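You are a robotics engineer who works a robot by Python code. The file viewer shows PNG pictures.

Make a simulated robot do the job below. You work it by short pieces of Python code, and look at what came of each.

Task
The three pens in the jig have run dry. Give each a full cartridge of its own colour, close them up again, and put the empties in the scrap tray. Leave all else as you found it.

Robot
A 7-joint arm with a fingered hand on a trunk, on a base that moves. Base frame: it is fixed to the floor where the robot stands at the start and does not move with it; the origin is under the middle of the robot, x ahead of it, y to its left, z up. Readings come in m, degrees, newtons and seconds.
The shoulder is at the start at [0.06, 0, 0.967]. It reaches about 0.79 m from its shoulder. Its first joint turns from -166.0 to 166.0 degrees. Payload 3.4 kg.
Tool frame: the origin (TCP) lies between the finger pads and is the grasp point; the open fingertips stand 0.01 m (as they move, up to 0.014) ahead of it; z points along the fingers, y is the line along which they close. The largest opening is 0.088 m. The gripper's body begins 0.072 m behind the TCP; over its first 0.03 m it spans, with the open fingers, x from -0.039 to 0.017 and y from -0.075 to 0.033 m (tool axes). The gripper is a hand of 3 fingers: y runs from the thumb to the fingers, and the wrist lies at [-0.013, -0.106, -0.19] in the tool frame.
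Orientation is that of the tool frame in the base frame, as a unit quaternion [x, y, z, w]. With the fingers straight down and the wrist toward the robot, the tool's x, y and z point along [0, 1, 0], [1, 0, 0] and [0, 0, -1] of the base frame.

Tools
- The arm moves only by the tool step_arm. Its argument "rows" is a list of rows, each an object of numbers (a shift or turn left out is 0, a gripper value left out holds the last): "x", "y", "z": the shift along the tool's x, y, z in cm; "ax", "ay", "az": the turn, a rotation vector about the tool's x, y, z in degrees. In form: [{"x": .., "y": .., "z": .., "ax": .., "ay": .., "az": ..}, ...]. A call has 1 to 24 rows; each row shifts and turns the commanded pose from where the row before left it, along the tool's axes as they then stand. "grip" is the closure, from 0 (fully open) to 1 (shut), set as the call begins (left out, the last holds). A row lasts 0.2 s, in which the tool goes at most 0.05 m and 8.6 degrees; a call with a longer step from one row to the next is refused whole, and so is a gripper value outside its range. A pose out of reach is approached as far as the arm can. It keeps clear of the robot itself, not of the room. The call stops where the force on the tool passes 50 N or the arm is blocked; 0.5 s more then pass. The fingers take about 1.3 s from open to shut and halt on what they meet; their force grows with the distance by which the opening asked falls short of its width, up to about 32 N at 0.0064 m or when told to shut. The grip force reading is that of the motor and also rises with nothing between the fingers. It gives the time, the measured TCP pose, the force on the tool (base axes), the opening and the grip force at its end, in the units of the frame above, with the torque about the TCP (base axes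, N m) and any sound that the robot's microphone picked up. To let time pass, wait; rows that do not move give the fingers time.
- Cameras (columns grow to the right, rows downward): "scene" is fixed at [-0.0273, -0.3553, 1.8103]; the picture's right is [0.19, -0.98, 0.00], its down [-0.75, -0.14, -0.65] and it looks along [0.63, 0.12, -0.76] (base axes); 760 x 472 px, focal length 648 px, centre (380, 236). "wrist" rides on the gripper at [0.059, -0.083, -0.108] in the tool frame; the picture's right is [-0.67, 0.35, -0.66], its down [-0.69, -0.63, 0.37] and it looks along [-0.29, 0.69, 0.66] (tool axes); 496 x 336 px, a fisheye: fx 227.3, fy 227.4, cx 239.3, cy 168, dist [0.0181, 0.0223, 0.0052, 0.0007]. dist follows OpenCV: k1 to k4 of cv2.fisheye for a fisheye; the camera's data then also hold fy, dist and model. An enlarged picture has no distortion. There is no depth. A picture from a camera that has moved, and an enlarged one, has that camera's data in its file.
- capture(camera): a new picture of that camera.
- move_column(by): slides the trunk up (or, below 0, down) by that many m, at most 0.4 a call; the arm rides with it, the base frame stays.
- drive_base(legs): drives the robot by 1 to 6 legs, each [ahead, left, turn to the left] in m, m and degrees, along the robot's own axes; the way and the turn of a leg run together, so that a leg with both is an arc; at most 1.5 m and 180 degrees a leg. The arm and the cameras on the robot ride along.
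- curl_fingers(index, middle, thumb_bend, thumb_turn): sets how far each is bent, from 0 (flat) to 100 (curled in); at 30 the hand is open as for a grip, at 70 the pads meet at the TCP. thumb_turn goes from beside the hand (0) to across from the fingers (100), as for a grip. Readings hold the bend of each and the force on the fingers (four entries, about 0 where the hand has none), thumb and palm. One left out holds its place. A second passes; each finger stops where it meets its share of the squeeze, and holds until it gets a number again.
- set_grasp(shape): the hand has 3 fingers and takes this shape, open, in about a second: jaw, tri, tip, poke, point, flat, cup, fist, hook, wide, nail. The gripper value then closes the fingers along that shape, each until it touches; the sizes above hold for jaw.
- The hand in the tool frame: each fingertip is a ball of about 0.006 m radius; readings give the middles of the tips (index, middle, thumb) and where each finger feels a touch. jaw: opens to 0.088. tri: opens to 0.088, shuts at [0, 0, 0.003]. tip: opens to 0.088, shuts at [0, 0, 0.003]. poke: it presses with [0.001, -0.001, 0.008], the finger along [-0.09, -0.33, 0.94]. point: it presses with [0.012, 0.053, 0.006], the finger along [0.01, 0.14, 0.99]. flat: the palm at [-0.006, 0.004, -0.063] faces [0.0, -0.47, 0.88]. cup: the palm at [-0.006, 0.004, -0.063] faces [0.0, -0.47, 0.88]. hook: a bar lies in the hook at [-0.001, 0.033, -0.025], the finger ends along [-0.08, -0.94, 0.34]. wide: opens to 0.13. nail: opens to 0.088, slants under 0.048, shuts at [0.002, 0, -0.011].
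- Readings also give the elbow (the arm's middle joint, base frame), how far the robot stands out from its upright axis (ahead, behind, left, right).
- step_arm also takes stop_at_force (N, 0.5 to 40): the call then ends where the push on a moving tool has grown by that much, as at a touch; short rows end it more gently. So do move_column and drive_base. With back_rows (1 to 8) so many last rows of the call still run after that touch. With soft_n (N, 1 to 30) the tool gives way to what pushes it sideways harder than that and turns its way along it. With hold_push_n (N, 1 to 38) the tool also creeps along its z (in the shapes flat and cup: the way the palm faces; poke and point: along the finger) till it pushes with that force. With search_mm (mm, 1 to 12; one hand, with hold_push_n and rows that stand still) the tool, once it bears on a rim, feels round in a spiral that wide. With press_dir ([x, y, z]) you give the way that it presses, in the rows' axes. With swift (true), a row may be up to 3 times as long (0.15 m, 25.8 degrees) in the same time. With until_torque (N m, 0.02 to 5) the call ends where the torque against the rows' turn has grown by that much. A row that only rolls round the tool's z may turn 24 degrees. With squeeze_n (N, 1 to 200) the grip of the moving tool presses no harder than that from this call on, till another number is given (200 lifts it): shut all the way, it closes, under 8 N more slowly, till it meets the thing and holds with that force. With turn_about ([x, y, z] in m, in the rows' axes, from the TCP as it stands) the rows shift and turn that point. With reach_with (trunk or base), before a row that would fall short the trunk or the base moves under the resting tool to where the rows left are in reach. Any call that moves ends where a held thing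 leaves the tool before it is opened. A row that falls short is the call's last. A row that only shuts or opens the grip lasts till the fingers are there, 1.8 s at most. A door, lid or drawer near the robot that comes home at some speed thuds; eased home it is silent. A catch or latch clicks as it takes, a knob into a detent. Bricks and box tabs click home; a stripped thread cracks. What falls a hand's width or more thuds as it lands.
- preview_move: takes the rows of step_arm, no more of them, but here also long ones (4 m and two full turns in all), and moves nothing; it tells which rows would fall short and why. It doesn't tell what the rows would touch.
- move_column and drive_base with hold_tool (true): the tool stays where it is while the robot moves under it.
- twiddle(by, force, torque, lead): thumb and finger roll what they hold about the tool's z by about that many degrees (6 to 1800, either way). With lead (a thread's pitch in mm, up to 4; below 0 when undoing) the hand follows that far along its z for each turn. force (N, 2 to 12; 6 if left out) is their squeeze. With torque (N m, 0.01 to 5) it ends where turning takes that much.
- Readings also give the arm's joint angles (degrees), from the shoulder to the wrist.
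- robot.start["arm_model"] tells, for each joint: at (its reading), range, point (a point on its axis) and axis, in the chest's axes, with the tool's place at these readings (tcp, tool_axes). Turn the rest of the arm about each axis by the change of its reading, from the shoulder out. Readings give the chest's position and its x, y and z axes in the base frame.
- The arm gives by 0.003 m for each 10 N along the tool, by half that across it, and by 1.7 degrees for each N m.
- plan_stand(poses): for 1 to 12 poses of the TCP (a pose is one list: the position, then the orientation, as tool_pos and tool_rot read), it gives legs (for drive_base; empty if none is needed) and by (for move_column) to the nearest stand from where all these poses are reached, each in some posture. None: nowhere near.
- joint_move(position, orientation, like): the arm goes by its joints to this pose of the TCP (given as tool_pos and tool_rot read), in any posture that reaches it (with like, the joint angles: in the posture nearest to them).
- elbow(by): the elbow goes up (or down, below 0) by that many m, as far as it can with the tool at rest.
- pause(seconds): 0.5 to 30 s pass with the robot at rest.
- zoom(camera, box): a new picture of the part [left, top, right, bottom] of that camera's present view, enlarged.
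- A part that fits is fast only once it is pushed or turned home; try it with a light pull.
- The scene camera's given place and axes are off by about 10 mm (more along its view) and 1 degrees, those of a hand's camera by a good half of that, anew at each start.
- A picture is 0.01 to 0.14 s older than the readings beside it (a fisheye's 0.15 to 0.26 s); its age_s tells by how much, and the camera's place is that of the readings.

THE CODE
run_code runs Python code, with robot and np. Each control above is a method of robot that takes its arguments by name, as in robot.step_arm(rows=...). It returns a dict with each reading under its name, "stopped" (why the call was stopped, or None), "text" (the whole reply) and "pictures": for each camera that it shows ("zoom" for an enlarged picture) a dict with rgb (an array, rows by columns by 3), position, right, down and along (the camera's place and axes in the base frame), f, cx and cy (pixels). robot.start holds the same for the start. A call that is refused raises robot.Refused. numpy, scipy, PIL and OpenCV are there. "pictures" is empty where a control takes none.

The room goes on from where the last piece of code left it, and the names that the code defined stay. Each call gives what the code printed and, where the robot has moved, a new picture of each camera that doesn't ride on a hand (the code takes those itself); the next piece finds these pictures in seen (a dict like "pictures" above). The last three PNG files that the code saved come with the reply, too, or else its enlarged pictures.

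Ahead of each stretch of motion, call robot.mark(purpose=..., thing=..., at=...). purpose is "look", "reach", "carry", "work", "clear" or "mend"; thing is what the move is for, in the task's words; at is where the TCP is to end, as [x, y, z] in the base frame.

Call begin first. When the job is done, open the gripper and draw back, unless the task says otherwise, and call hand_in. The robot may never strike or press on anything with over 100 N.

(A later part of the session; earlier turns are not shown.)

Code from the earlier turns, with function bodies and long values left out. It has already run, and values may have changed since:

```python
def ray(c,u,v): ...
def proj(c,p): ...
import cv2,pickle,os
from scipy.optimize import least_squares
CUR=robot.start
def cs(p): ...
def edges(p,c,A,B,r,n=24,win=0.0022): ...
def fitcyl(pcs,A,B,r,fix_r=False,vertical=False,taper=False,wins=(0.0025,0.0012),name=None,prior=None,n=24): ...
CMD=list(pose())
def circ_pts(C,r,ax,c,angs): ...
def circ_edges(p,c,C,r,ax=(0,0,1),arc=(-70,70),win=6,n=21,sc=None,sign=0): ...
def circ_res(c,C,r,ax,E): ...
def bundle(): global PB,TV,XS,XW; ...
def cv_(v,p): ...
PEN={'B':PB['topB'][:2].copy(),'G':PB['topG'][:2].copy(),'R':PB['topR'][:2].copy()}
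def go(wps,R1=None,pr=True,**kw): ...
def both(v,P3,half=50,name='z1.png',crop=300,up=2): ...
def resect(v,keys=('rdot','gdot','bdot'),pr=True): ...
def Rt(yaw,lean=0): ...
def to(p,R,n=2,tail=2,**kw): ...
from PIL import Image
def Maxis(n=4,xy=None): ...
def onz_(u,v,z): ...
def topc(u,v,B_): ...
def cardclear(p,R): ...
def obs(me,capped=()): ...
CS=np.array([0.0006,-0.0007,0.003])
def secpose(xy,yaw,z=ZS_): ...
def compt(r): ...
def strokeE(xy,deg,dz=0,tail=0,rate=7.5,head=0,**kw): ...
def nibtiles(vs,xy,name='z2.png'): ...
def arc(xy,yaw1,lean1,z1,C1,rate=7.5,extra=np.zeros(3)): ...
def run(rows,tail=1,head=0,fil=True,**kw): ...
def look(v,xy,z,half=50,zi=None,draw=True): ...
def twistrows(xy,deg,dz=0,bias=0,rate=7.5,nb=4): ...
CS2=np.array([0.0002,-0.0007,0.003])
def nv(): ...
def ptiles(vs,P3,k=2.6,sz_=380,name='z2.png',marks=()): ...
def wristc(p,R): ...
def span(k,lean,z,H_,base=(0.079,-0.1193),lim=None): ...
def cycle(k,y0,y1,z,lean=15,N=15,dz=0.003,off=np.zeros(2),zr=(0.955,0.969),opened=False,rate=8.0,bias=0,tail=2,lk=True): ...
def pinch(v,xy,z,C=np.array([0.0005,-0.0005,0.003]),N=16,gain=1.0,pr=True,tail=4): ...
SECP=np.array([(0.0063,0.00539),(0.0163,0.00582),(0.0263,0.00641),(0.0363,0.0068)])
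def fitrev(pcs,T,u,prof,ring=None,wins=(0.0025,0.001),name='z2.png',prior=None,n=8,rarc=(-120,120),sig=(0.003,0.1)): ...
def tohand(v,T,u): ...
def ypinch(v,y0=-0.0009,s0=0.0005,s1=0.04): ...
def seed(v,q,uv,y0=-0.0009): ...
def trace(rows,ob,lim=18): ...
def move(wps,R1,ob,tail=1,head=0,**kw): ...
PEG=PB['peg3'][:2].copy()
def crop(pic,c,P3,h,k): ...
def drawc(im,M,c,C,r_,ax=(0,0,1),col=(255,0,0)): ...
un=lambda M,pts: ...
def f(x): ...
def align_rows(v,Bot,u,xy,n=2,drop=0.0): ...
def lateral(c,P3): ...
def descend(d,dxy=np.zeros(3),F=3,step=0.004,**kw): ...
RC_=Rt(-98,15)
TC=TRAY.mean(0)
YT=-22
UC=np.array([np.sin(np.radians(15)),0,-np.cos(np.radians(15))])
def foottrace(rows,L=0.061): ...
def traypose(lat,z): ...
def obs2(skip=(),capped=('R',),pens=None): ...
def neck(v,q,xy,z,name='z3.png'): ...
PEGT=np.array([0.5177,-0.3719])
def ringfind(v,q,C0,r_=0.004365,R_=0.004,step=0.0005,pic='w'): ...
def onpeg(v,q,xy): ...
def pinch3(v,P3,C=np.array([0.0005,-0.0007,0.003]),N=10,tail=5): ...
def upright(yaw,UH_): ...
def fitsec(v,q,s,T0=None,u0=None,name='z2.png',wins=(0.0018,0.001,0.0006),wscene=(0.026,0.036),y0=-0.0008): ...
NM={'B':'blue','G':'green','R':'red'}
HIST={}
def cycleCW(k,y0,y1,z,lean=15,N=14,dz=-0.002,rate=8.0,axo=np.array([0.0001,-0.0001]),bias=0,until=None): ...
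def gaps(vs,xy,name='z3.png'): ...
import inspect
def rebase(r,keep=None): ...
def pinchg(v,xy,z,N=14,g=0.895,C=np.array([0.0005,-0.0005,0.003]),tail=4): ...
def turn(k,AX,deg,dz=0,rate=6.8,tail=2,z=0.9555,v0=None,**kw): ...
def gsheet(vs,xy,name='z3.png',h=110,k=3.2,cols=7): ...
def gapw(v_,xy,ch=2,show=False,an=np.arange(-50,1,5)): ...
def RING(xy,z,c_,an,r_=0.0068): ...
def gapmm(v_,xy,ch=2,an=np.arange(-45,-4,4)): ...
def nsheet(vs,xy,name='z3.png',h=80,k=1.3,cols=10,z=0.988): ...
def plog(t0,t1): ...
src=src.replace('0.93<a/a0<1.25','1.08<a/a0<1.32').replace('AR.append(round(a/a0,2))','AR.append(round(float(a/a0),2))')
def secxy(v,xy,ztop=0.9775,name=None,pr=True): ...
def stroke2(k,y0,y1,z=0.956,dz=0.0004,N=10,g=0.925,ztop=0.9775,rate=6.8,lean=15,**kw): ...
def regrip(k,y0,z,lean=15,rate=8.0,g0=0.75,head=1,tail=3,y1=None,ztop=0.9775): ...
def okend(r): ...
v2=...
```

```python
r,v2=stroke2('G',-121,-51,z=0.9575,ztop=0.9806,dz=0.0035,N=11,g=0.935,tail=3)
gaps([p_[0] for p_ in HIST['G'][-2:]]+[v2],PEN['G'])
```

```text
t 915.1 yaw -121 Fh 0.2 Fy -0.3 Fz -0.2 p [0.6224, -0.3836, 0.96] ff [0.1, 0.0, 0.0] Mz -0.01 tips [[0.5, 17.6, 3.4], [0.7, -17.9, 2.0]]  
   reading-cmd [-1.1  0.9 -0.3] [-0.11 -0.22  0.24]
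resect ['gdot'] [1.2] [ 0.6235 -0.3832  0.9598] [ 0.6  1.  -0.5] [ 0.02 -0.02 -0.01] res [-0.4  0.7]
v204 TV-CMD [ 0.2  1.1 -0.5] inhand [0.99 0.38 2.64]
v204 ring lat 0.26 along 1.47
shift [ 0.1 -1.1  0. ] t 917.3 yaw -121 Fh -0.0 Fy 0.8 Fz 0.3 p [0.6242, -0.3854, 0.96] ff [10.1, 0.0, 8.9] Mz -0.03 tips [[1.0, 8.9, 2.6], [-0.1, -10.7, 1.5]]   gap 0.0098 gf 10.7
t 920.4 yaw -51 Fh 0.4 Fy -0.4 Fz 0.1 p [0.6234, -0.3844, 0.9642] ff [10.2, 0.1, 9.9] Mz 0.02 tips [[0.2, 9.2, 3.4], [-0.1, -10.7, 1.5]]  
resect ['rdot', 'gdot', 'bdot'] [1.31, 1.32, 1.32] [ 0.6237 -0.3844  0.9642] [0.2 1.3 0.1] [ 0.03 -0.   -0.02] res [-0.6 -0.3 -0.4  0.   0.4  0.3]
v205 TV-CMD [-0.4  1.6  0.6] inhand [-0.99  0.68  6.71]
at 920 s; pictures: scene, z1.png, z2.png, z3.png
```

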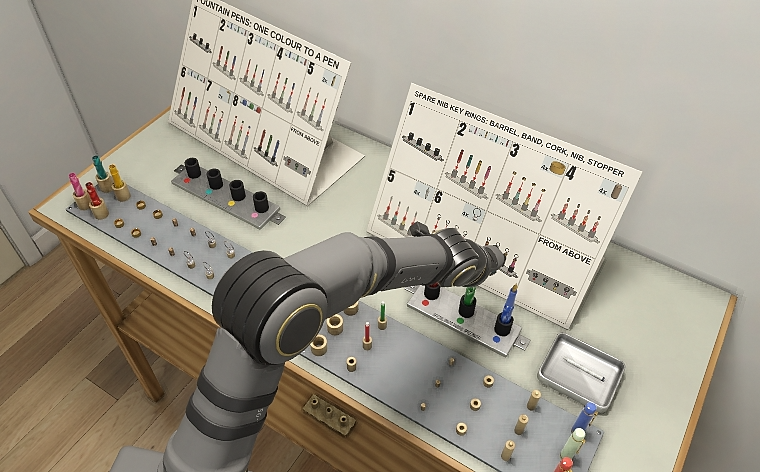

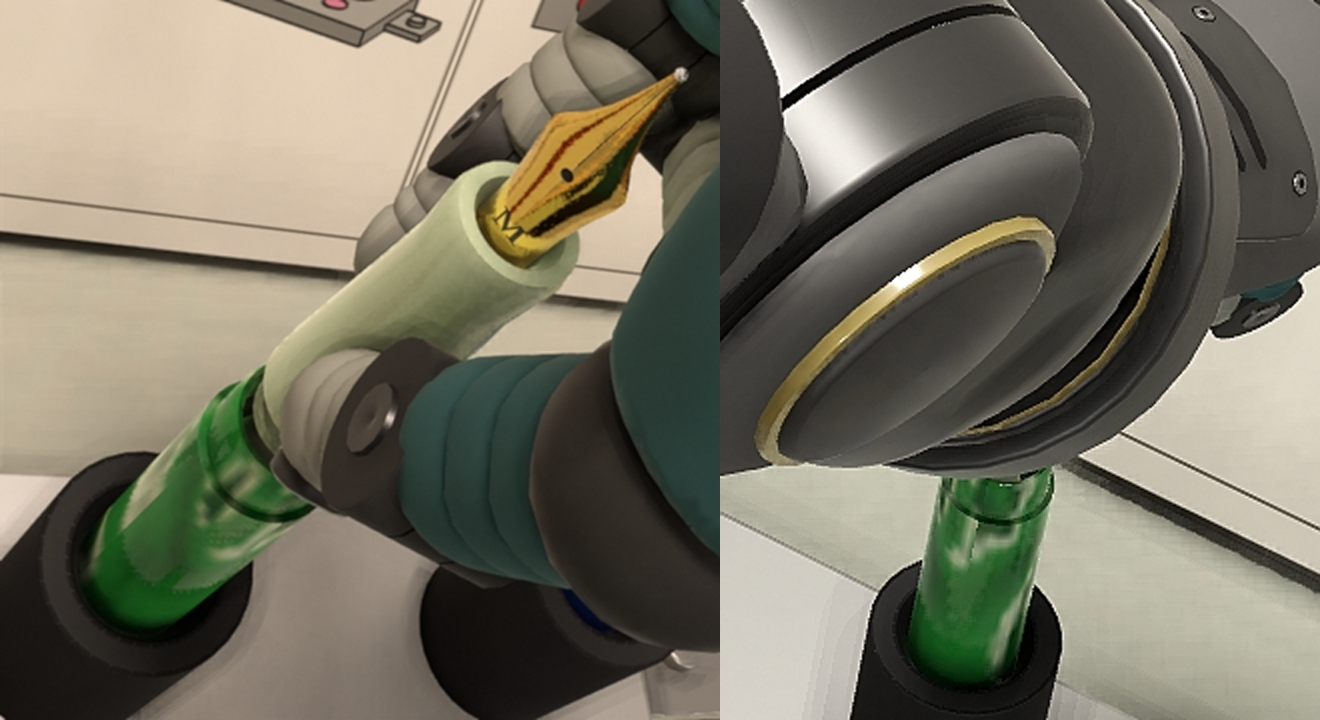

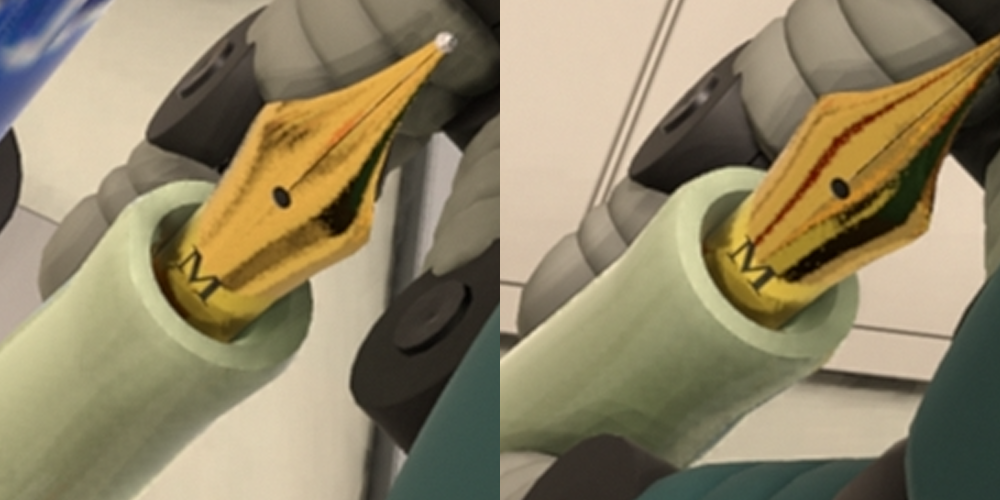

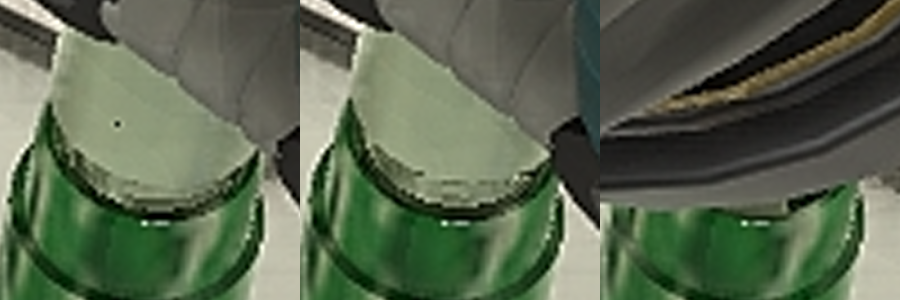

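```python
plog(498,625)
print(RC_.as_quat(), UC, YT, TC, PEG, SECP)
```

```text
264 498.3 tip [0.5975, -0.4509, 0.9541] yaw -122 gap 0.0085 F [-0.2, -0.4, -0.1] ff 14.3 0.0 13.5 [[1.0, 9.3, 2.8], [-0.1, -11.5, 2.0]]  
265 502.7 tip [0.6005, -0.4536, 0.9556] yaw 2 gap 0.0084 F [-0.3, 1.0, -5.6] ff 14.0 0.0 12.8 [[0.1, 7.8, 2.9], [1.7, -10.7, 1.9]]  
266 508.6 tip [0.597, -0.4498, 0.9543] yaw -122 gap 0.0201 F [-0.4, -0.3, -0.5] ff 0.0 0.1 0.1 [[-0.3, 16.3, 4.2], [0.1, -16.8, 2.0]]  
267 510.0 tip [0.5966, -0.4491, 0.9537] yaw -122 gap 0.0085 F [-0.9, -0.7, 0.3] ff 14.7 0.0 13.2 [[2.4, 8.5, 3.4], [-0.8, -11.4, 2.1]]  
268 514.2 tip [0.5995, -0.4531, 0.9567] yaw 2 gap 0.0065 F [1.6, -0.8, -2.5] ff 15.1 0.0 13.6 [[1.3, 8.9, 4.1], [0.3, -9.6, 2.4]]  
269 517.8 tip [0.5974, -0.4529, 0.957] yaw -60 gap 0.0249 F [0.4, 0.8, -0.8] ff 0.0 0.1 0.1 [[-0.1, 18.9, 3.2], [-0.7, -19.3, 1.7]]  
270 520.2 tip [0.5973, -0.4524, 0.9571] yaw -60 gap 0.0249 F [-0.6, -0.5, 0.0] ff 0.0 0.0 0.0 [[-0.1, 18.9, 3.2], [-0.7, -19.3, 1.7]]  
271 522.5 tip [0.5982, -0.4509, 0.9578] yaw -123 gap 0.0218 F [0.3, -0.1, -0.3] ff 0.0 0.0 0.0 [[0.4, 16.8, 2.9], [0.1, -17.5, 2.7]]  
272 524.5 tip [0.5984, -0.4493, 0.9572] yaw -123 gap 0.009 F [-0.6, 1.5, -0.2] ff 4.9 0.0 6.0 [[0.1, 10.8, 3.6], [-0.6, -10.2, 2.9]]  
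273 528.8 tip [0.6009, -0.4537, 0.9597] yaw 16 gap 0.0094 F [-4.0, 2.3, -2.7] ff 11.4 0.1 13.4 [[1.3, 9.5, 3.1], [0.6, -10.1, 2.3]]  
274 535.0 tip [0.5979, -0.4505, 0.958] yaw -123 gap 0.0226 F [0.1, -0.2, 0.6] ff 0.1 0.0 0.0 [[-0.8, 16.6, 3.1], [-0.2, -17.0, 2.1]]  
275 537.1 tip [0.5968, -0.4513, 0.9596] yaw -123 gap 0.0077 F [0.9, 1.4, 0.2] ff 14.8 0.1 15.8 [[2.9, 8.9, 3.0], [-0.6, -9.9, 2.0]]  
276 541.4 tip [0.5996, -0.4518, 0.9611] yaw 16 gap 0.0072 F [-1.4, 4.8, -4.8] ff 13.3 0.0 13.1 [[0.4, 8.9, 2.4], [1.5, -9.7, 2.7]]  
277 547.4 tip [0.5989, -0.4519, 0.9589] yaw -123 gap 0.0206 F [-0.3, 0.6, 0.8] ff 0.1 0.1 0.0 [[0.1, 16.9, 4.7], [-0.5, -17.8, 2.3]]  
278 549.8 tip [0.5986, -0.4521, 0.9586] yaw -123 gap 0.0067 F [-0.7, -1.3, -0.1] ff 15.2 0.1 13.1 [[1.1, 8.4, 2.5], [0.3, -10.8, 2.3]]  
279 554.0 tip [0.6007, -0.4523, 0.9634] yaw 16 gap 0.0061 F [-0.8, 0.0, 0.6] ff 14.3 0.0 13.9 [[1.1, 8.7, 4.4], [-0.9, -11.4, 2.7]]  
280 555.5 tip [0.599, -0.4531, 0.9875] yaw 16 gap 0.0063 F [0.6, 0.1, -0.1] ff 9.8 0.1 9.6 [[-0.4, 8.5, 3.7], [1.7, -11.3, 2.5]]  
281 559.9 tip [0.5166, -0.3716, 0.901] yaw -100 gap 0.0069 F [-0.1, -0.0, -0.5] ff 9.2 0.1 9.2 [[1.1, 8.2, 4.2], [0.7, -11.1, 2.5]]  
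282 561.0 tip [0.5159, -0.3737, 0.8972] yaw -100 gap 0.0069 F [0.7, 0.4, -1.2] ff 9.1 0.1 9.2 [[1.1, 8.2, 4.2], [0.7, -11.1, 2.5]]  
283 563.0 tip [0.5144, -0.3723, 0.8804] yaw -100 gap 0.007 F [0.8, -1.8, 1.3] ff 10.7 0.1 9.0 [[0.9, 8.9, 4.2], [0.7, -11.1, 2.5]]  stopped in row 7: the force on the tool 
284 566.7 tip [0.5972, -0.4516, 0.9488] yaw -98 gap 0.0225 F [0.0, 0.2, 0.1] ff 0.1 0.0 0.1 [[-0.6, 16.8, 3.0], [0.6, -16.8, 2.7]]  
285 569.1 tip [0.597, -0.4515, 0.9489] yaw -98 gap 0.0035 F [-0.0, 0.5, 0.1] ff 6.1 0.1 6.5 [[1.3, 8.1, 3.0], [-0.9, -6.4, 2.0]]  
286 570.0 tip [0.5967, -0.4515, 0.9563] yaw -98 gap 0.0035 F [-0.3, -0.6, 0.2] ff 6.3 0.0 6.2 [[1.3, 8.1, 3.0], [-0.9, -6.4, 2.0]]  
287 571.8 tip [0.5979, -0.4504, 1.0171] yaw -98 gap 0.0035 F [0.6, 0.4, -0.2] ff 6.2 0.0 6.2 [[1.3, 8.1, 3.0], [-0.9, -6.4, 2.0]]  
288 575.4 tip [0.5621, -0.5686, 0.9133] yaw -22 gap 0.0019 F [0.4, 0.4, 0.2] ff 3.1 0.0 3.1 [[1.4, 8.8, 3.6], [0.4, -8.0, 2.8]]  
289 577.4 tip [0.5618, -0.5687, 0.8772] yaw -22 gap 0.0009 F [0.4, -0.3, 0.2] ff 2.8 0.1 3.1 [[1.4, 8.8, 3.6], [-0.5, -7.2, 4.0]]  
290 579.2 tip [0.5618, -0.5686, 0.8771] yaw -22 gap 0.0204 F [0.1, -0.2, -0.0] ff 0.0 0.0 0.0 [[0.1, 16.2, 2.0], [-0.3, -18.5, 2.8]]  
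291 583.0 tip [0.4705, -0.2086, 0.9222] yaw -98 gap 0.021 F [0.5, 0.3, -0.4] ff 0.1 0.0 0.0 [[0.1, 16.2, 2.0], [-0.3, -18.5, 2.8]]  
292 585.8 tip [0.4737, -0.214, 0.9213] yaw -98 gap 0.0059 F [0.2, 0.1, 0.1] ff 1.9 0.0 2.7 [[1.0, 8.6, 2.6], [-0.6, -7.6, 2.3]]  
293 590.1 tip [0.5976, -0.4505, 1.0105] yaw -98 gap 0.0028 F [0.2, 0.1, 0.3] ff 2.6 0.1 2.6 [[1.0, 8.6, 2.6], [0.5, -6.7, 3.2]]  
294 590.8 tip [0.6011, -0.4499, 1.008] yaw -98 gap 0.0027 F [0.0, 0.8, -1.2] ff 2.7 0.0 2.7 [[1.0, 8.6, 2.6], [0.5, -6.7, 3.2]]  
295 594.2 tip [0.6001, -0.4499, 0.9484] yaw -98 gap 0.0027 F [-0.1, 0.7, 0.7] ff 2.9 0.1 3.4 [[1.0, 8.6, 2.6], [0.5, -6.7, 3.2]]  stopped in row 13: the force on the tool
296 598.3 tip [0.5144, -0.372, 0.88] yaw -100 gap 0.0207 F [0.0, -0.3, -0.3] ff 0.1 0.0 0.1 [[0.2, 18.5, 3.3], [0.0, -17.8, 3.2]]  
297 600.1 tip [0.5172, -0.3708, 0.882] yaw -100 gap 0.0056 F [0.2, -0.7, 0.4] ff 4.8 0.1 4.0 [[0.1, 10.1, 3.9], [0.3, -10.6, 3.1]]  
298 603.5 tip [0.5989, -0.4504, 0.9902] yaw -100 gap 0.0091 F [-0.0, -0.2, 0.1] ff 4.4 0.0 3.9 [[1.1, 9.8, 3.2], [0.0, -9.5, 1.6]]  
299 604.8 tip [0.5999, -0.4508, 0.9845] yaw -100 gap 0.0091 F [-0.2, -0.2, -0.2] ff 4.2 0.1 3.9 [[1.1, 9.8, 3.2], [0.0, -9.5, 1.6]]  
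300 607.1 tip [0.6017, -0.4511, 0.9622] yaw -100 gap 0.008 F [0.3, -1.8, 2.2] ff 5.8 0.0 4.2 [[1.4, 9.6, 4.2], [1.0, -9.9, 1.7]]  stopped in row 8: the force on the tool 
301 612.0 tip [0.6003, -0.4507, 0.9603] yaw 16 gap 0.0234 F [-0.2, -0.0, 0.6] ff 0.0 0.1 0.2 [[0.2, 16.4, 3.7], [0.1, -17.8, 1.4]]  
302 614.2 tip [0.6008, -0.4508, 0.9598] yaw 16 gap 0.0072 F [2.1, 0.3, 0.0] ff 13.8 0.0 11.7 [[1.0, 7.9, 4.5], [-0.2, -10.7, 1.6]]  
303 618.8 tip [0.5976, -0.45, 0.9584] yaw -123 gap 0.0073 F [-1.5, -2.2, 2.5] ff 14.6 0.0 11.8 [[1.0, 7.9, 4.5], [0.5, -10.8, 1.7]]  
304 624.2 tip [0.6003, -0.4528, 0.9568] yaw 16 gap 0.0221 F [0.6, -0.3, -0.7] ff 0.0 0.0 0.0 [[-0.1, 17.6, 2.6], [-0.7, -17.8, 3.3]]  
[ 0.989  -0.0692  0.1302  0.0091] [ 0.2588  0.     -0.9659] -22 [ 0.5436 -0.5861  0.868 ] [ 0.5169 -0.372 ] [[0.0063 0.0054]
 [0.0163 0.0058]
 [0.0263 0.0064]
 [0.0363 0.0068]]
at 920 s; pictures: none, as the robot has not moved
```

```python
CMD[0]=CMD[0]+[-0.0002,0.0010,0.0003]
RP=Rt(-100,14.5); pP=np.r_[PEGT,0.8985]-RP.apply(CS)
ob=obs2(skip=('sec','G'),capped=())
robot.mark(purpose='carry',thing='grip section of the green pen',at=(pP-[0,0,0.021]).round(4).tolist())
r=go([CMD[0]+[0,0,0.027]],step=0.009,pr=False); print(compt(r))
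r=move([CMD[0]+[0,0,0.008],np.r_[pP[:2]+[0.03,-0.003],0.985],np.r_[pP[:2],0.95],pP],RP,ob,tail=4,rspan=(0.05,0.8),blend=[0.006,0.025,0.02],step=0.025)
v=nv(); q,s=both(v,np.r_[PEGT,0.895],half=45); resect(v)
T,u=fitsec(v,q,s)
```

```text
t 922.0 yaw -51 Fh 0.9 Fy 0.3 Fz 0.1 p [0.6228, -0.3855, 0.9912] ff [9.8, 0.0, 9.5] Mz -0.01 tips [[0.3, 9.0, 2.4], [0.7, -11.5, 2.6]]  
rows 12 {'B': 24} every row is in reach
t 925.3 yaw -100 Fh 0.1 Fy 0.2 Fz -0.1 p [0.5149, -0.3709, 0.9007] ff [9.9, 0.0, 9.7] Mz -0.04 tips [[2.8, 8.6, 3.8], [0.7, -11.5, 2.6]]  
   reading-cmd [-1.4  1.5 -0.6] [ 0.1  -0.04  0.06]
resect ['rdot', 'gdot', 'bdot'] [1.37, 1.36, 1.35] [ 0.5148 -0.3712  0.9002] [-0.9  0.6 -0.9] [0.01 0.03 0.  ] res [ 0.3 -0.1 -0.4  0.5  0.4  0.3]
ring score 0.24 [-0.1 -1.2  1. ]
top [ 0.5177 -0.3681  0.9265] tilt [-0.   3.1] n 60 inl 48 hand [  8.9  -3.6 -24.8] [ 0.241 -0.056 -0.969] at pinch [ 1.9 -2.   3. ]
at 925 s; pictures: scene, z1.png, z2.png
```

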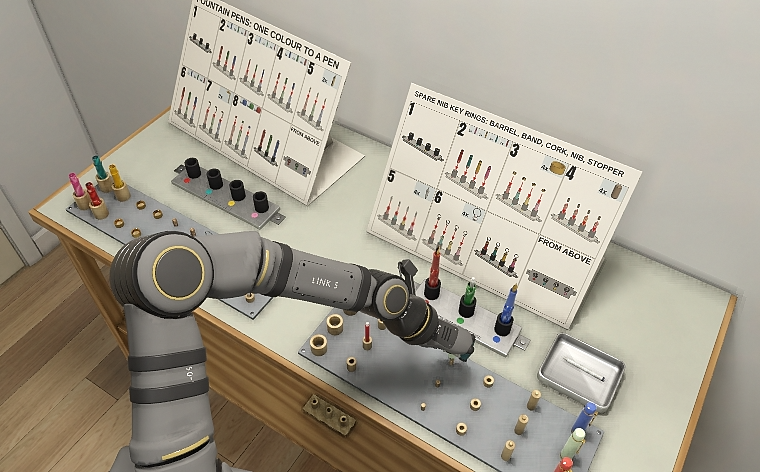

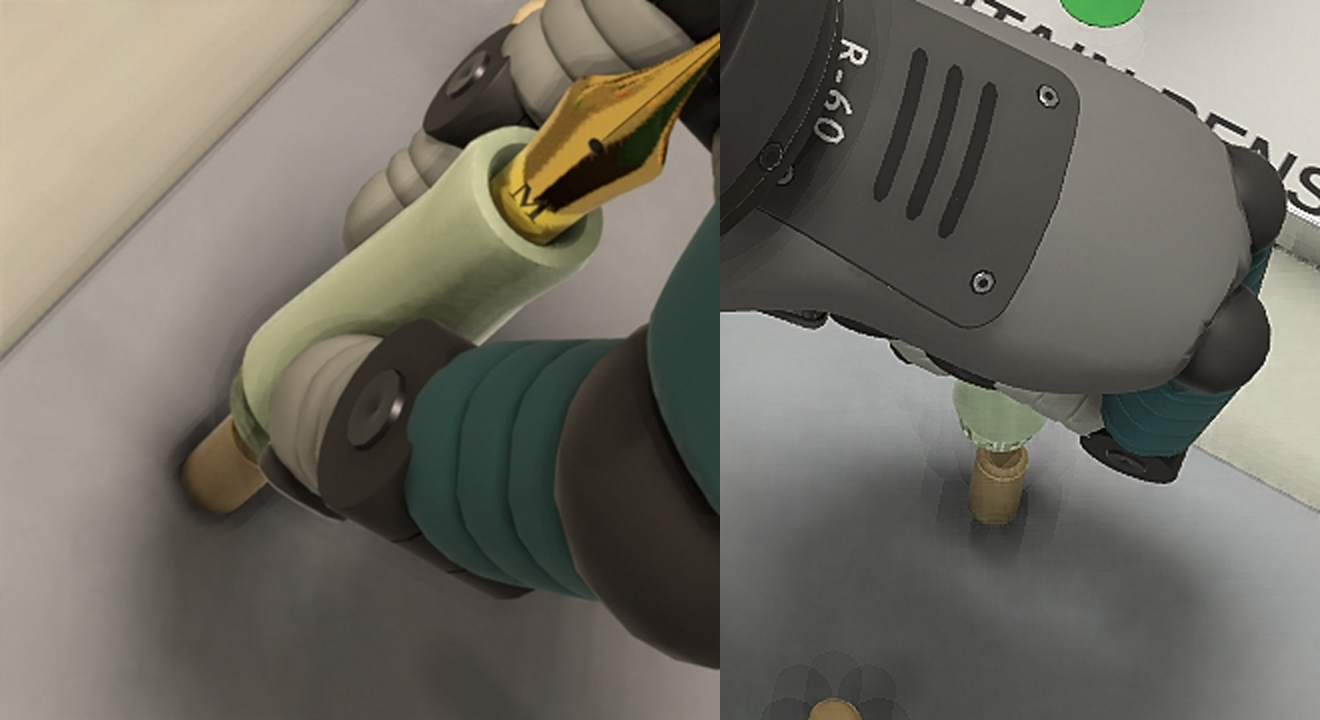

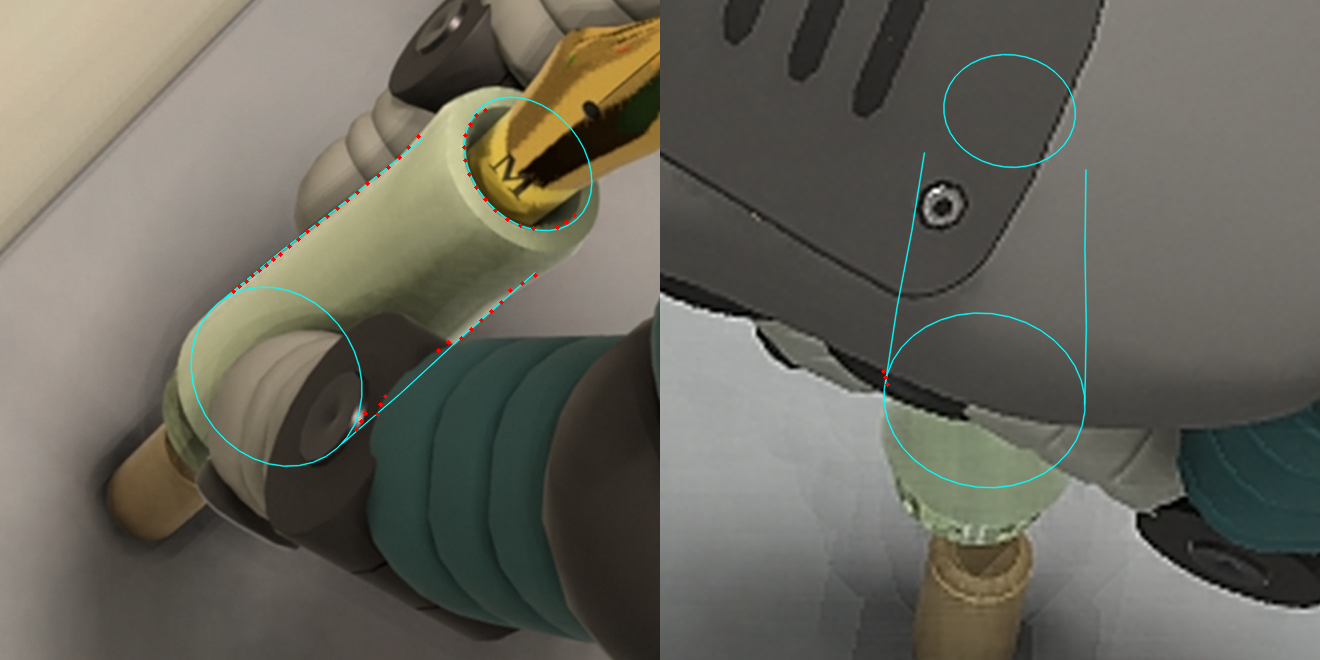

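```python
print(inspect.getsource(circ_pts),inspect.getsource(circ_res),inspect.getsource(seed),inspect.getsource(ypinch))
def fitsec2(v,q,s,h=0.024,name='z2.png',wins=(0.0018,0.001,0.0006),y0=-0.001,T0=None,u0=None,warc=(-100,-10),sarc=(-75,75),use_s=True,wscene=(0.028,0.036)):
    cq,csc=cv_(v,q),cs(s); p,R=TV[v]; P0=p+R.apply([0.0008,y0,0.003])
    if T0 is None:
        C0=ringfind(v,q,P0+[0,0,h],R_=0.006); o,d=ray(cq,*proj(cq,C0)); T0=o+d*(P0[2]+h-o[2])/d[2]; u0=(T0-P0)/np.linalg.norm(T0-P0)
    T,u=np.array(T0,float),np.array(u0,float); rad=lambda w:np.interp(w,SECP[:,0],SECP[:,1]); pr=ypinch(v,y0=y0,s0=0.0005,s1=0.1)
    for win in wins:
        RY=[];DR=[[],[]]
        for j,(pic,c_,segs) in enumerate([(q,cq,[(0.0063,0.0163),(0.0163,0.0263),(0.0263,0.034)]),(s,csc,[wscene] if use_s else [])]):
            for w0,w1 in segs:
                for sg,t,uv in edges(pic,c_,T-u*w1,T-u*w0,(rad(w1),rad(w0)),n=8 if j==0 else 14,win=win):
                    RY.append((sg,rad(w1+t*(w0-w1))-0.00005,*ray(c_,*uv))); DR[j].append(uv)
        et=circ_edges(q,cq,T,0.004365,u,(-115,115),max(win*cq['f']/0.11*0.6,2)); DR[0]+=list(et)
        eb=circ_edges(q,cq,T-u*0.0371,0.00685,u,warc,max(win*cq['f']/0.14,2),n=14); DR[0]+=list(eb)
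        es=circ_edges(s,csc,T-u*LSP,RSP,u,sarc,max(win*csc['f']/1.08,2),n=15) if use_s else np.zeros((0,2)); DR[1]+=list(es)
        def un(x): a=u+np.r_[x[3:5],0]; return T+x[:3],a/np.linalg.norm(a)
        def f(x):
            a,ax=un(x); res=[]
            for sg,r_,o,d in RY:
                nn=np.cross(ax,d); nn/=np.linalg.norm(nn); res.append((((o-a)@nn)*sg-r_)/0.00015)
            return np.r_[res,circ_res(cq,a,0.004365,ax,et)/0.0001,circ_res(cq,a-ax*0.0371,0.00685,ax,eb)/0.0002 if len(eb) else [],circ_res(csc,a-ax*LSP,RSP,ax,es)/0.0003 if len(es) else [],x[:3]/0.005,x[3:]/0.2,pr(a,ax),[(a[2]-P0[2]-h)/0.001]*3]
        so=least_squares(f,np.zeros(5),loss='cauchy',x_scale=[0.001]*3+[0.03]*2); T,u=un(so.x)
    m=len(RY)+len(et)+len(eb)+len(es); th,uh=tohand(v,T,u); print('top',np.round(T,4),'bottom',np.round(T-u*LSP,4),'tilt',np.round(np.degrees(u[:2]),1),'n',m,'inl',int((abs(so.fun[:m])<1.5).sum()),'hand',np.round(th*1000,1),np.round(uh,3),'at pinch',np.round((th-uh*(th[2]-0.003)/uh[2])*1000,1))
    ims=[]
    for j,(pic,c_,k) in enumerate([(q,cq,1.7),(s,csc,4)]):
        im,M=crop(pic,c_,T-u*0.032,330,k); sv=np.cross(u,T-c_['position']); sv/=np.linalg.norm(sv)
        for sg in(-1,1): cv2.polylines(im,[np.round((np.array([proj(c_,T-u*w+sg*sv*r_) for w,r_ in SECP])*k+M[:,2])*16).astype(np.int32)],False,(0,255,255),1,cv2.LINE_AA,4)
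        drawc(im,M,c_,T,0.004365,u,(0,255,255)); drawc(im,M,c_,T-u*0.0371,0.00685,u,(0,255,255)); drawc(im,M,c_,T-u*LSP,RSP,u,(255,0,255))
        for uv in DR[j]: cv2.circle(im,tuple(np.round(uv*k+M[:,2]).astype(int).tolist()),2,(255,0,0),-1)
        ims.append(im)
    Image.fromarray(np.hstack(ims)).save(name); return T,u
LSP,RSP=0.043,0.0054
T,u=fitsec2(v,q,s)
```

```text
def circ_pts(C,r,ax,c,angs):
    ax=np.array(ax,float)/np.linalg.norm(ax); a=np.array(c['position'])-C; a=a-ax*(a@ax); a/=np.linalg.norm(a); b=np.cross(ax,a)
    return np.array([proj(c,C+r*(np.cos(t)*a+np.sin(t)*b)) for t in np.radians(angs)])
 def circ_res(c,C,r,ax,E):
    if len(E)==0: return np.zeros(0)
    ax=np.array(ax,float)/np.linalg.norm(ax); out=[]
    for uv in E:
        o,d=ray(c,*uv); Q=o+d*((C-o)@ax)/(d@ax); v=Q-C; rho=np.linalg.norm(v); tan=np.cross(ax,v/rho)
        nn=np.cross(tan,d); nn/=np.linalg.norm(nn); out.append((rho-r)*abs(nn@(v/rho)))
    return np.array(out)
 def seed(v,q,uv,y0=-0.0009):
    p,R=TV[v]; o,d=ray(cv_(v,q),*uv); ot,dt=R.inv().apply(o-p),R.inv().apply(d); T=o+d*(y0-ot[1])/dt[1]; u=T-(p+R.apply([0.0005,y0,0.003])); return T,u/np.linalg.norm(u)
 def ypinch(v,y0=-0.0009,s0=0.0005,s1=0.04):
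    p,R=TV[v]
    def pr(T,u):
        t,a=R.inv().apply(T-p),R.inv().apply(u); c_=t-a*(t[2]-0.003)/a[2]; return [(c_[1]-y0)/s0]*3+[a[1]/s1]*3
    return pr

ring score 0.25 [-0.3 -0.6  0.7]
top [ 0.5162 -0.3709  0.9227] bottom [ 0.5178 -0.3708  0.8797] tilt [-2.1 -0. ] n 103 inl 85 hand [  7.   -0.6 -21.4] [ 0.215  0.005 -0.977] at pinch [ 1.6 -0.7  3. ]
at 925 s; pictures: z2.png
```

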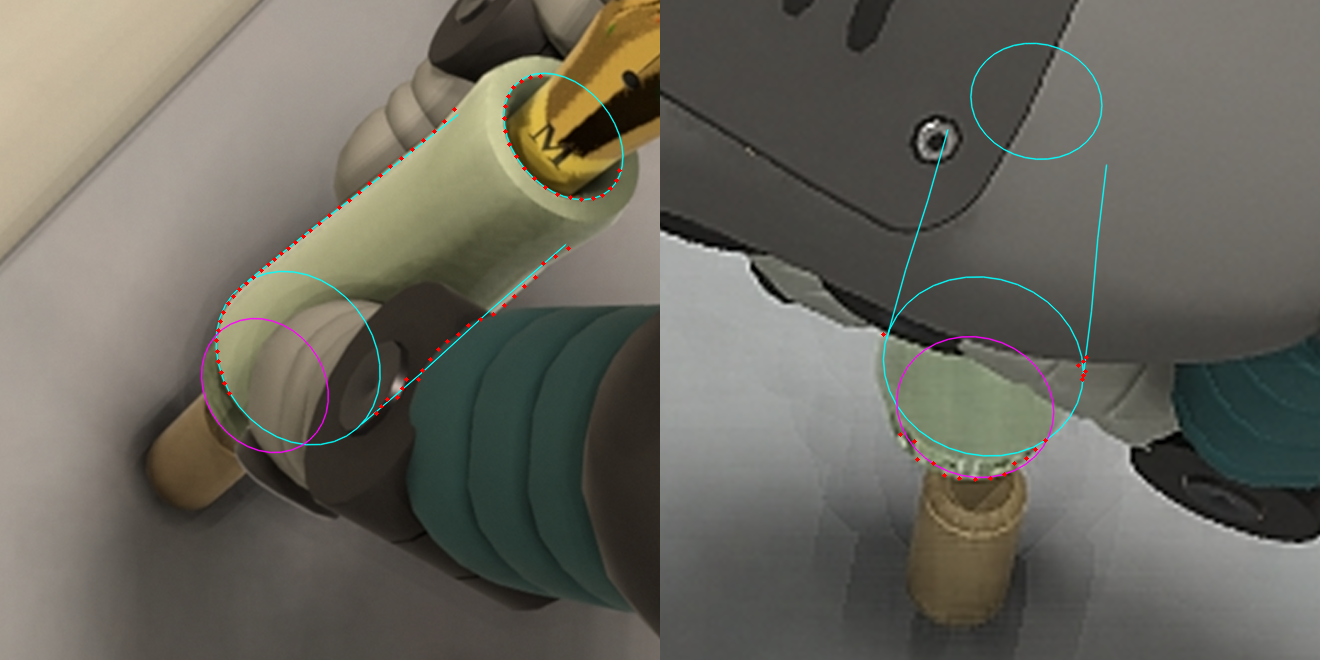

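```python
A,B_,rr=fitcyl([(q,cv_(v,q)),(s,cs(s))],np.r_[PEGT,0.8595],np.r_[PEGT,0.867],0.0038,vertical=True,wins=(0.0012,0.0007),name='z3.png',n=12)
Bot=T-u*LSP+[0,0.0003,0]; tgt=(A[:2]+PEGT)/2
p1,R1=align_rows(v,Bot,u,tgt,drop=0.004); print(np.round((p1-CMD[0])*1000,1))
r=to(p1,R1,n=2,tail=1,pr=False); print(compt(r))
r=descend(0.022,F=2,step=0.004)
v=nv(); q,s=both(v,np.r_[PEGT,0.885],half=45); resect(v)
```

```text
fit [ 0.5167 -0.3718  0.8595] [ 0.5167 -0.3718  0.867 ] dia mm [7.1252 7.1252] n 46 inl 44 tilt [0. 0.]
[ 0.1 -1.3 -3.9]
t 926.1 yaw -100 Fh -0.2 Fy -0.3 Fz -0.3 p [0.5158, -0.3748, 0.8983] ff [10.1, 0.0, 9.7] Mz -0.01 tips [[1.3, 8.3, 2.3], [4.6, -11.4, 1.9]]  
t 927.2 yaw -100 Fh 0.8 Fy 0.2 Fz 1.4 p [0.5174, -0.3727, 0.8938] ff [10.6, 0.0, 10.6] Mz 0.0 tips [[1.3, 8.3, 2.3], [3.1, -10.5, 2.3]]  stopped in row 3: the force on the tool changed by as much as was asked; the commanded pose now lies on the row's line, as far along as the tool got
resect ['rdot', 'gdot', 'bdot'] [1.35, 1.35, 1.34] [ 0.5168 -0.3725  0.8931] [ 0.3  0.7 -0.8] [-0.    0.02  0.03] res [ 0.5  0.1 -0.6  0.3 -0.1 -0. ]
at 927 s; pictures: scene, z3.png, z1.png
```

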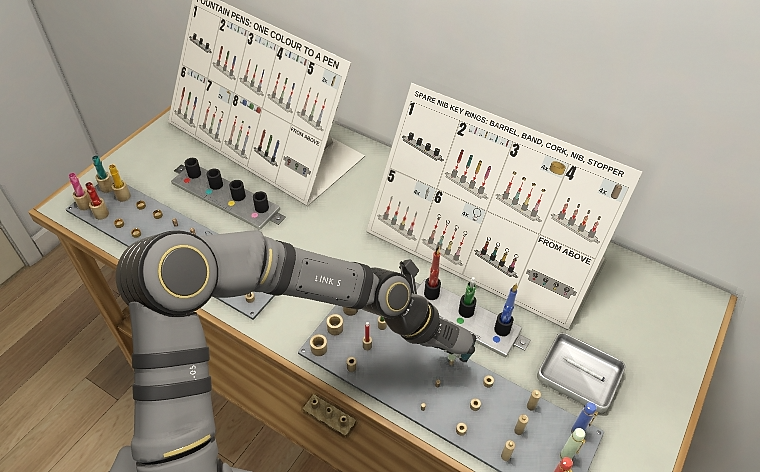

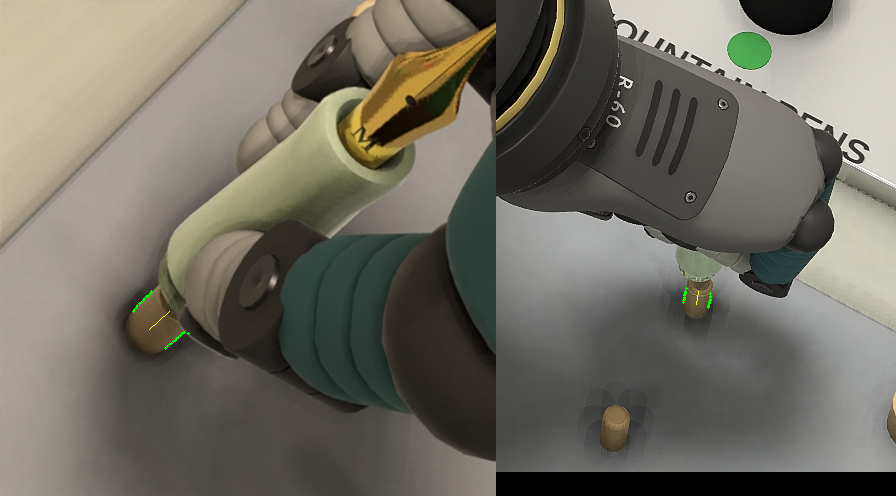

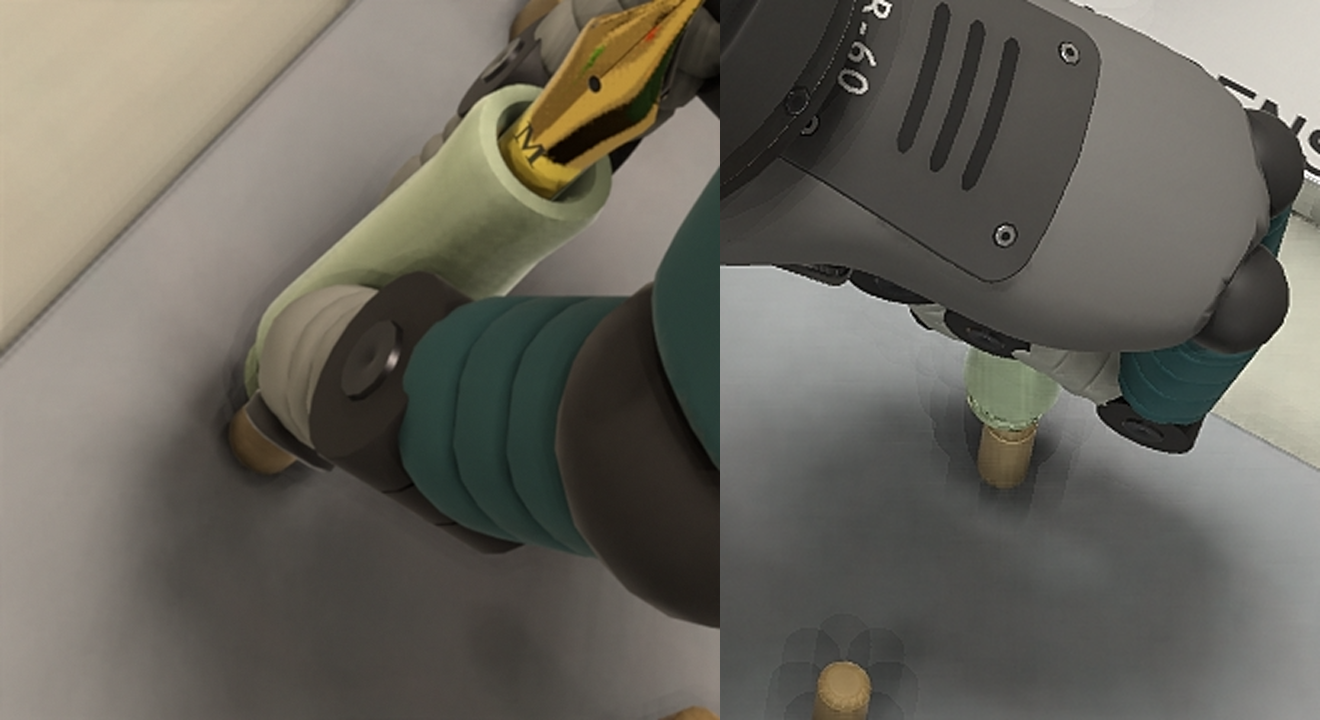

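```python
T,u=fitsec2(v,q,s,warc=(-100,-45))
A,B_,rr=fitcyl([(q,cv_(v,q)),(s,cs(s))],np.r_[PEGT,0.8595],np.r_[PEGT,0.865],0.0036,vertical=True,wins=(0.0012,0.0007),n=12)
ims=[]
for pic,c_,k in [(q,cv_(v,q),3),(s,cs(s),7)]:
    im,M=crop(pic,c_,np.r_[PEGT,0.872],330,k)
    for z in (0.858,0.871): drawc(im,M,c_,np.r_[A[:2],z],0.0036)
    drawc(im,M,c_,T-u*LSP,RSP,u,(255,0,255)); drawc(im,M,c_,T-u*0.0371,0.00685,u,(0,255,255)); ims.append(im)
Image.fromarray(np.hstack(ims)).save('z3.png'); print(CUR['text'])
```

```text
ring score 0.25 [ 1.4 -1.6  0.7]
top [ 0.52   -0.3726  0.9161] bottom [ 0.5193 -0.371   0.8731] tilt [ 1.  -2.1] n 90 inl 74 hand [  8.1  -0.4 -21.7] [ 0.241  0.037 -0.97 ] at pinch [ 1.9 -1.3  3. ]
fit [ 0.5166 -0.3719  0.8595] [ 0.5166 -0.3719  0.865 ] dia mm [7.1282 7.1282] n 45 inl 38 tilt [0. 0.]
clock: 927.2
tool_pos: [0.5174, -0.3727, 0.8938]
tool_rot: [0.99, -0.087, 0.109, 0.012]
wrist_force: [0.8, -0.3, 1.4]
moment: [-0.03, 0.02, 0.0]
finger_gap: 0.0087
grasp_force: 11.2
shape: tip
bend: [67.0, 100.0, 65.0, 100.0]
finger forces: [10.6, 0.0, 0.0, 0.1, 10.6, 0.1]
fingertips: [[0.0013, 0.0083, 0.0023], [-0.0072, -0.0018, -0.0488], [0.0031, -0.0105, 0.0023]]
touch: [[0.0008, 0.0054, 0.0028], -, [0.0021, -0.007, 0.0024]]
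joint angles: [-28.7, 48.9, -60.0, 113.9, 13.2, 20.7, 78.4]
elbow: [0.3358, -0.0467, 1.2511]
joints allow a turn about the tool's z of: [140.0, -360.0]
trunk travel left (down, up): [-0.565, 0.025]
robot x, y, heading: [0.0797, -0.1176, -0.0]
stands out: [0.504, 0.276, 0.271, 0.286]
chest position: [0.0784, -0.119, 1.0929]
chest axes: [[1.0, -0.0001, 0.0002], [0.0001, 1.0, -0.0005], [-0.0002, 0.0005, 1.0]]
stopped in row 3: the force on the tool changed by as much as was asked; the commanded pose now lies on the row's line, as far along as the tool got
at 927 s; pictures: z2.png, z3.png
```

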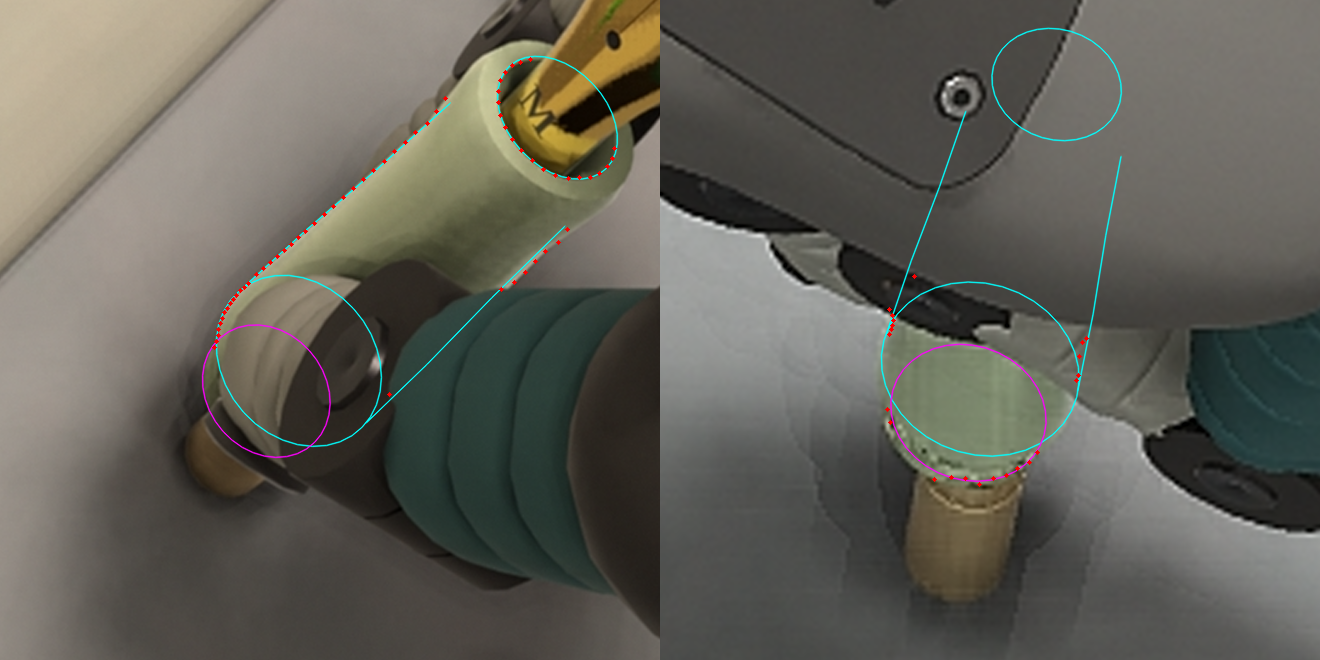

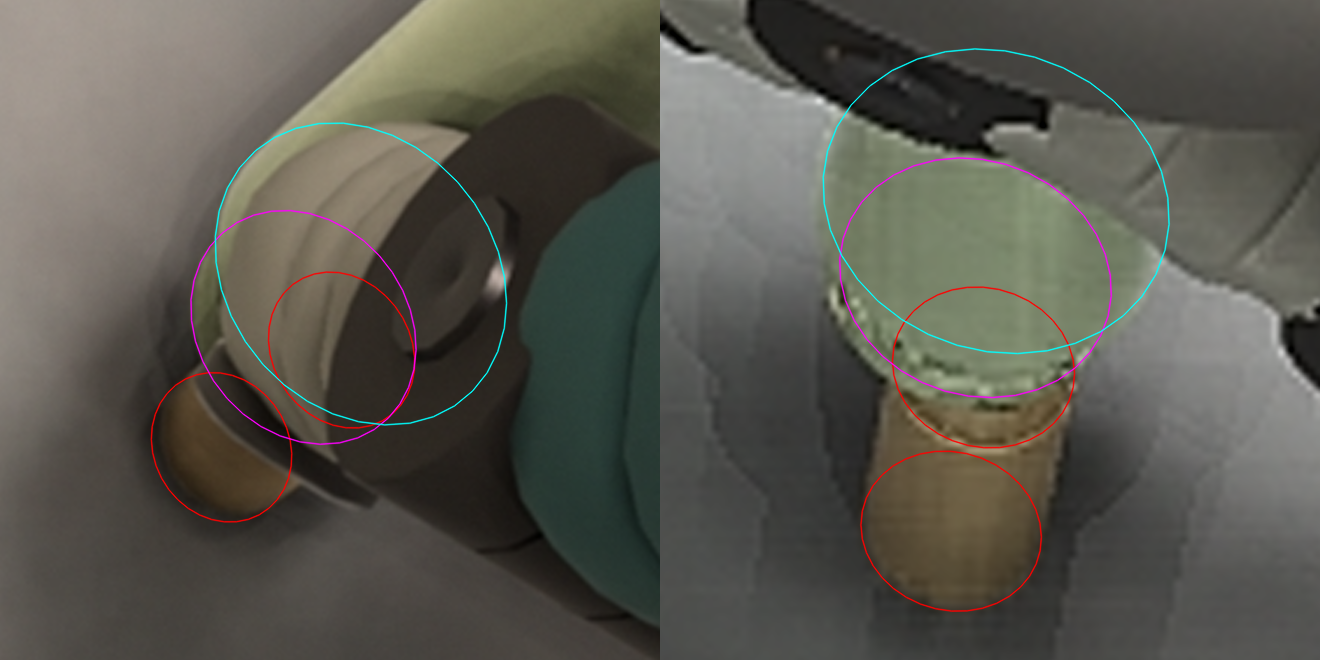

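```python
robot.mark(purpose='mend',thing='grip section of the green pen',at=[0.5143,-0.3738,0.880])
CMD[0]=np.array([0.5168,-0.3725,0.8926])
r=go([CMD[0]+[-0.0008,-0.0004,0.003],CMD[0]+[-0.0027,-0.0012,0.003]],step=0.003,blend=0.001,tail=3,pr=False); print(compt(r))
v=nv(); q,s=both(v,np.r_[PEGT,0.885],half=45); resect(v)
T,u=fitsec2(v,q,s,warc=(-100,-45))
PEGM=np.array([0.5168,-0.3719])
def pegpic(v,q,s,T,u):
    ims=[]
    for pic,c_,k in [(q,cv_(v,q),3),(s,cs(s),7)]:
        im,M=crop(pic,c_,np.r_[PEGT,0.872],330,k)
        for z in (0.858,0.871): drawc(im,M,c_,np.r_[PEGM,z],0.0036)
        drawc(im,M,c_,T-u*LSP,RSP,u,(255,0,255)); drawc(im,M,c_,T-u*0.0371,0.00685,u,(0,255,255)); ims.append(im)
    Image.fromarray(np.hstack(ims)).save('z3.png')
pegpic(v,q,s,T,u)
```

```text
t 929.2 yaw -100 Fh 0.0 Fy -0.0 Fz -0.4 p [0.5138, -0.3759, 0.8968] ff [9.8, 0.0, 9.8] Mz -0.02 tips [[1.3, 8.3, 2.3], [-1.4, -11.6, 2.4]]  
resect ['rdot', 'gdot', 'bdot'] [1.33, 1.35, 1.34] [ 0.513  -0.3748  0.8967] [-0.4  0.6  0.1] [-0.01  0.01  0.02] res [ 0.2  0.5 -0.4  0.1  0.5 -0.4]
ring score 0.25 [-0.4 -0.6  0.7]
top [ 0.5144 -0.374   0.9194] bottom [ 0.5126 -0.3735  0.8765] tilt [ 2.4 -0.7] n 104 inl 74 hand [  6.2  -0.9 -21.9] [ 0.26   0.008 -0.966] at pinch [-0.5 -1.2  3. ]
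at 929 s; pictures: scene, z1.png, z2.png, z3.png
```

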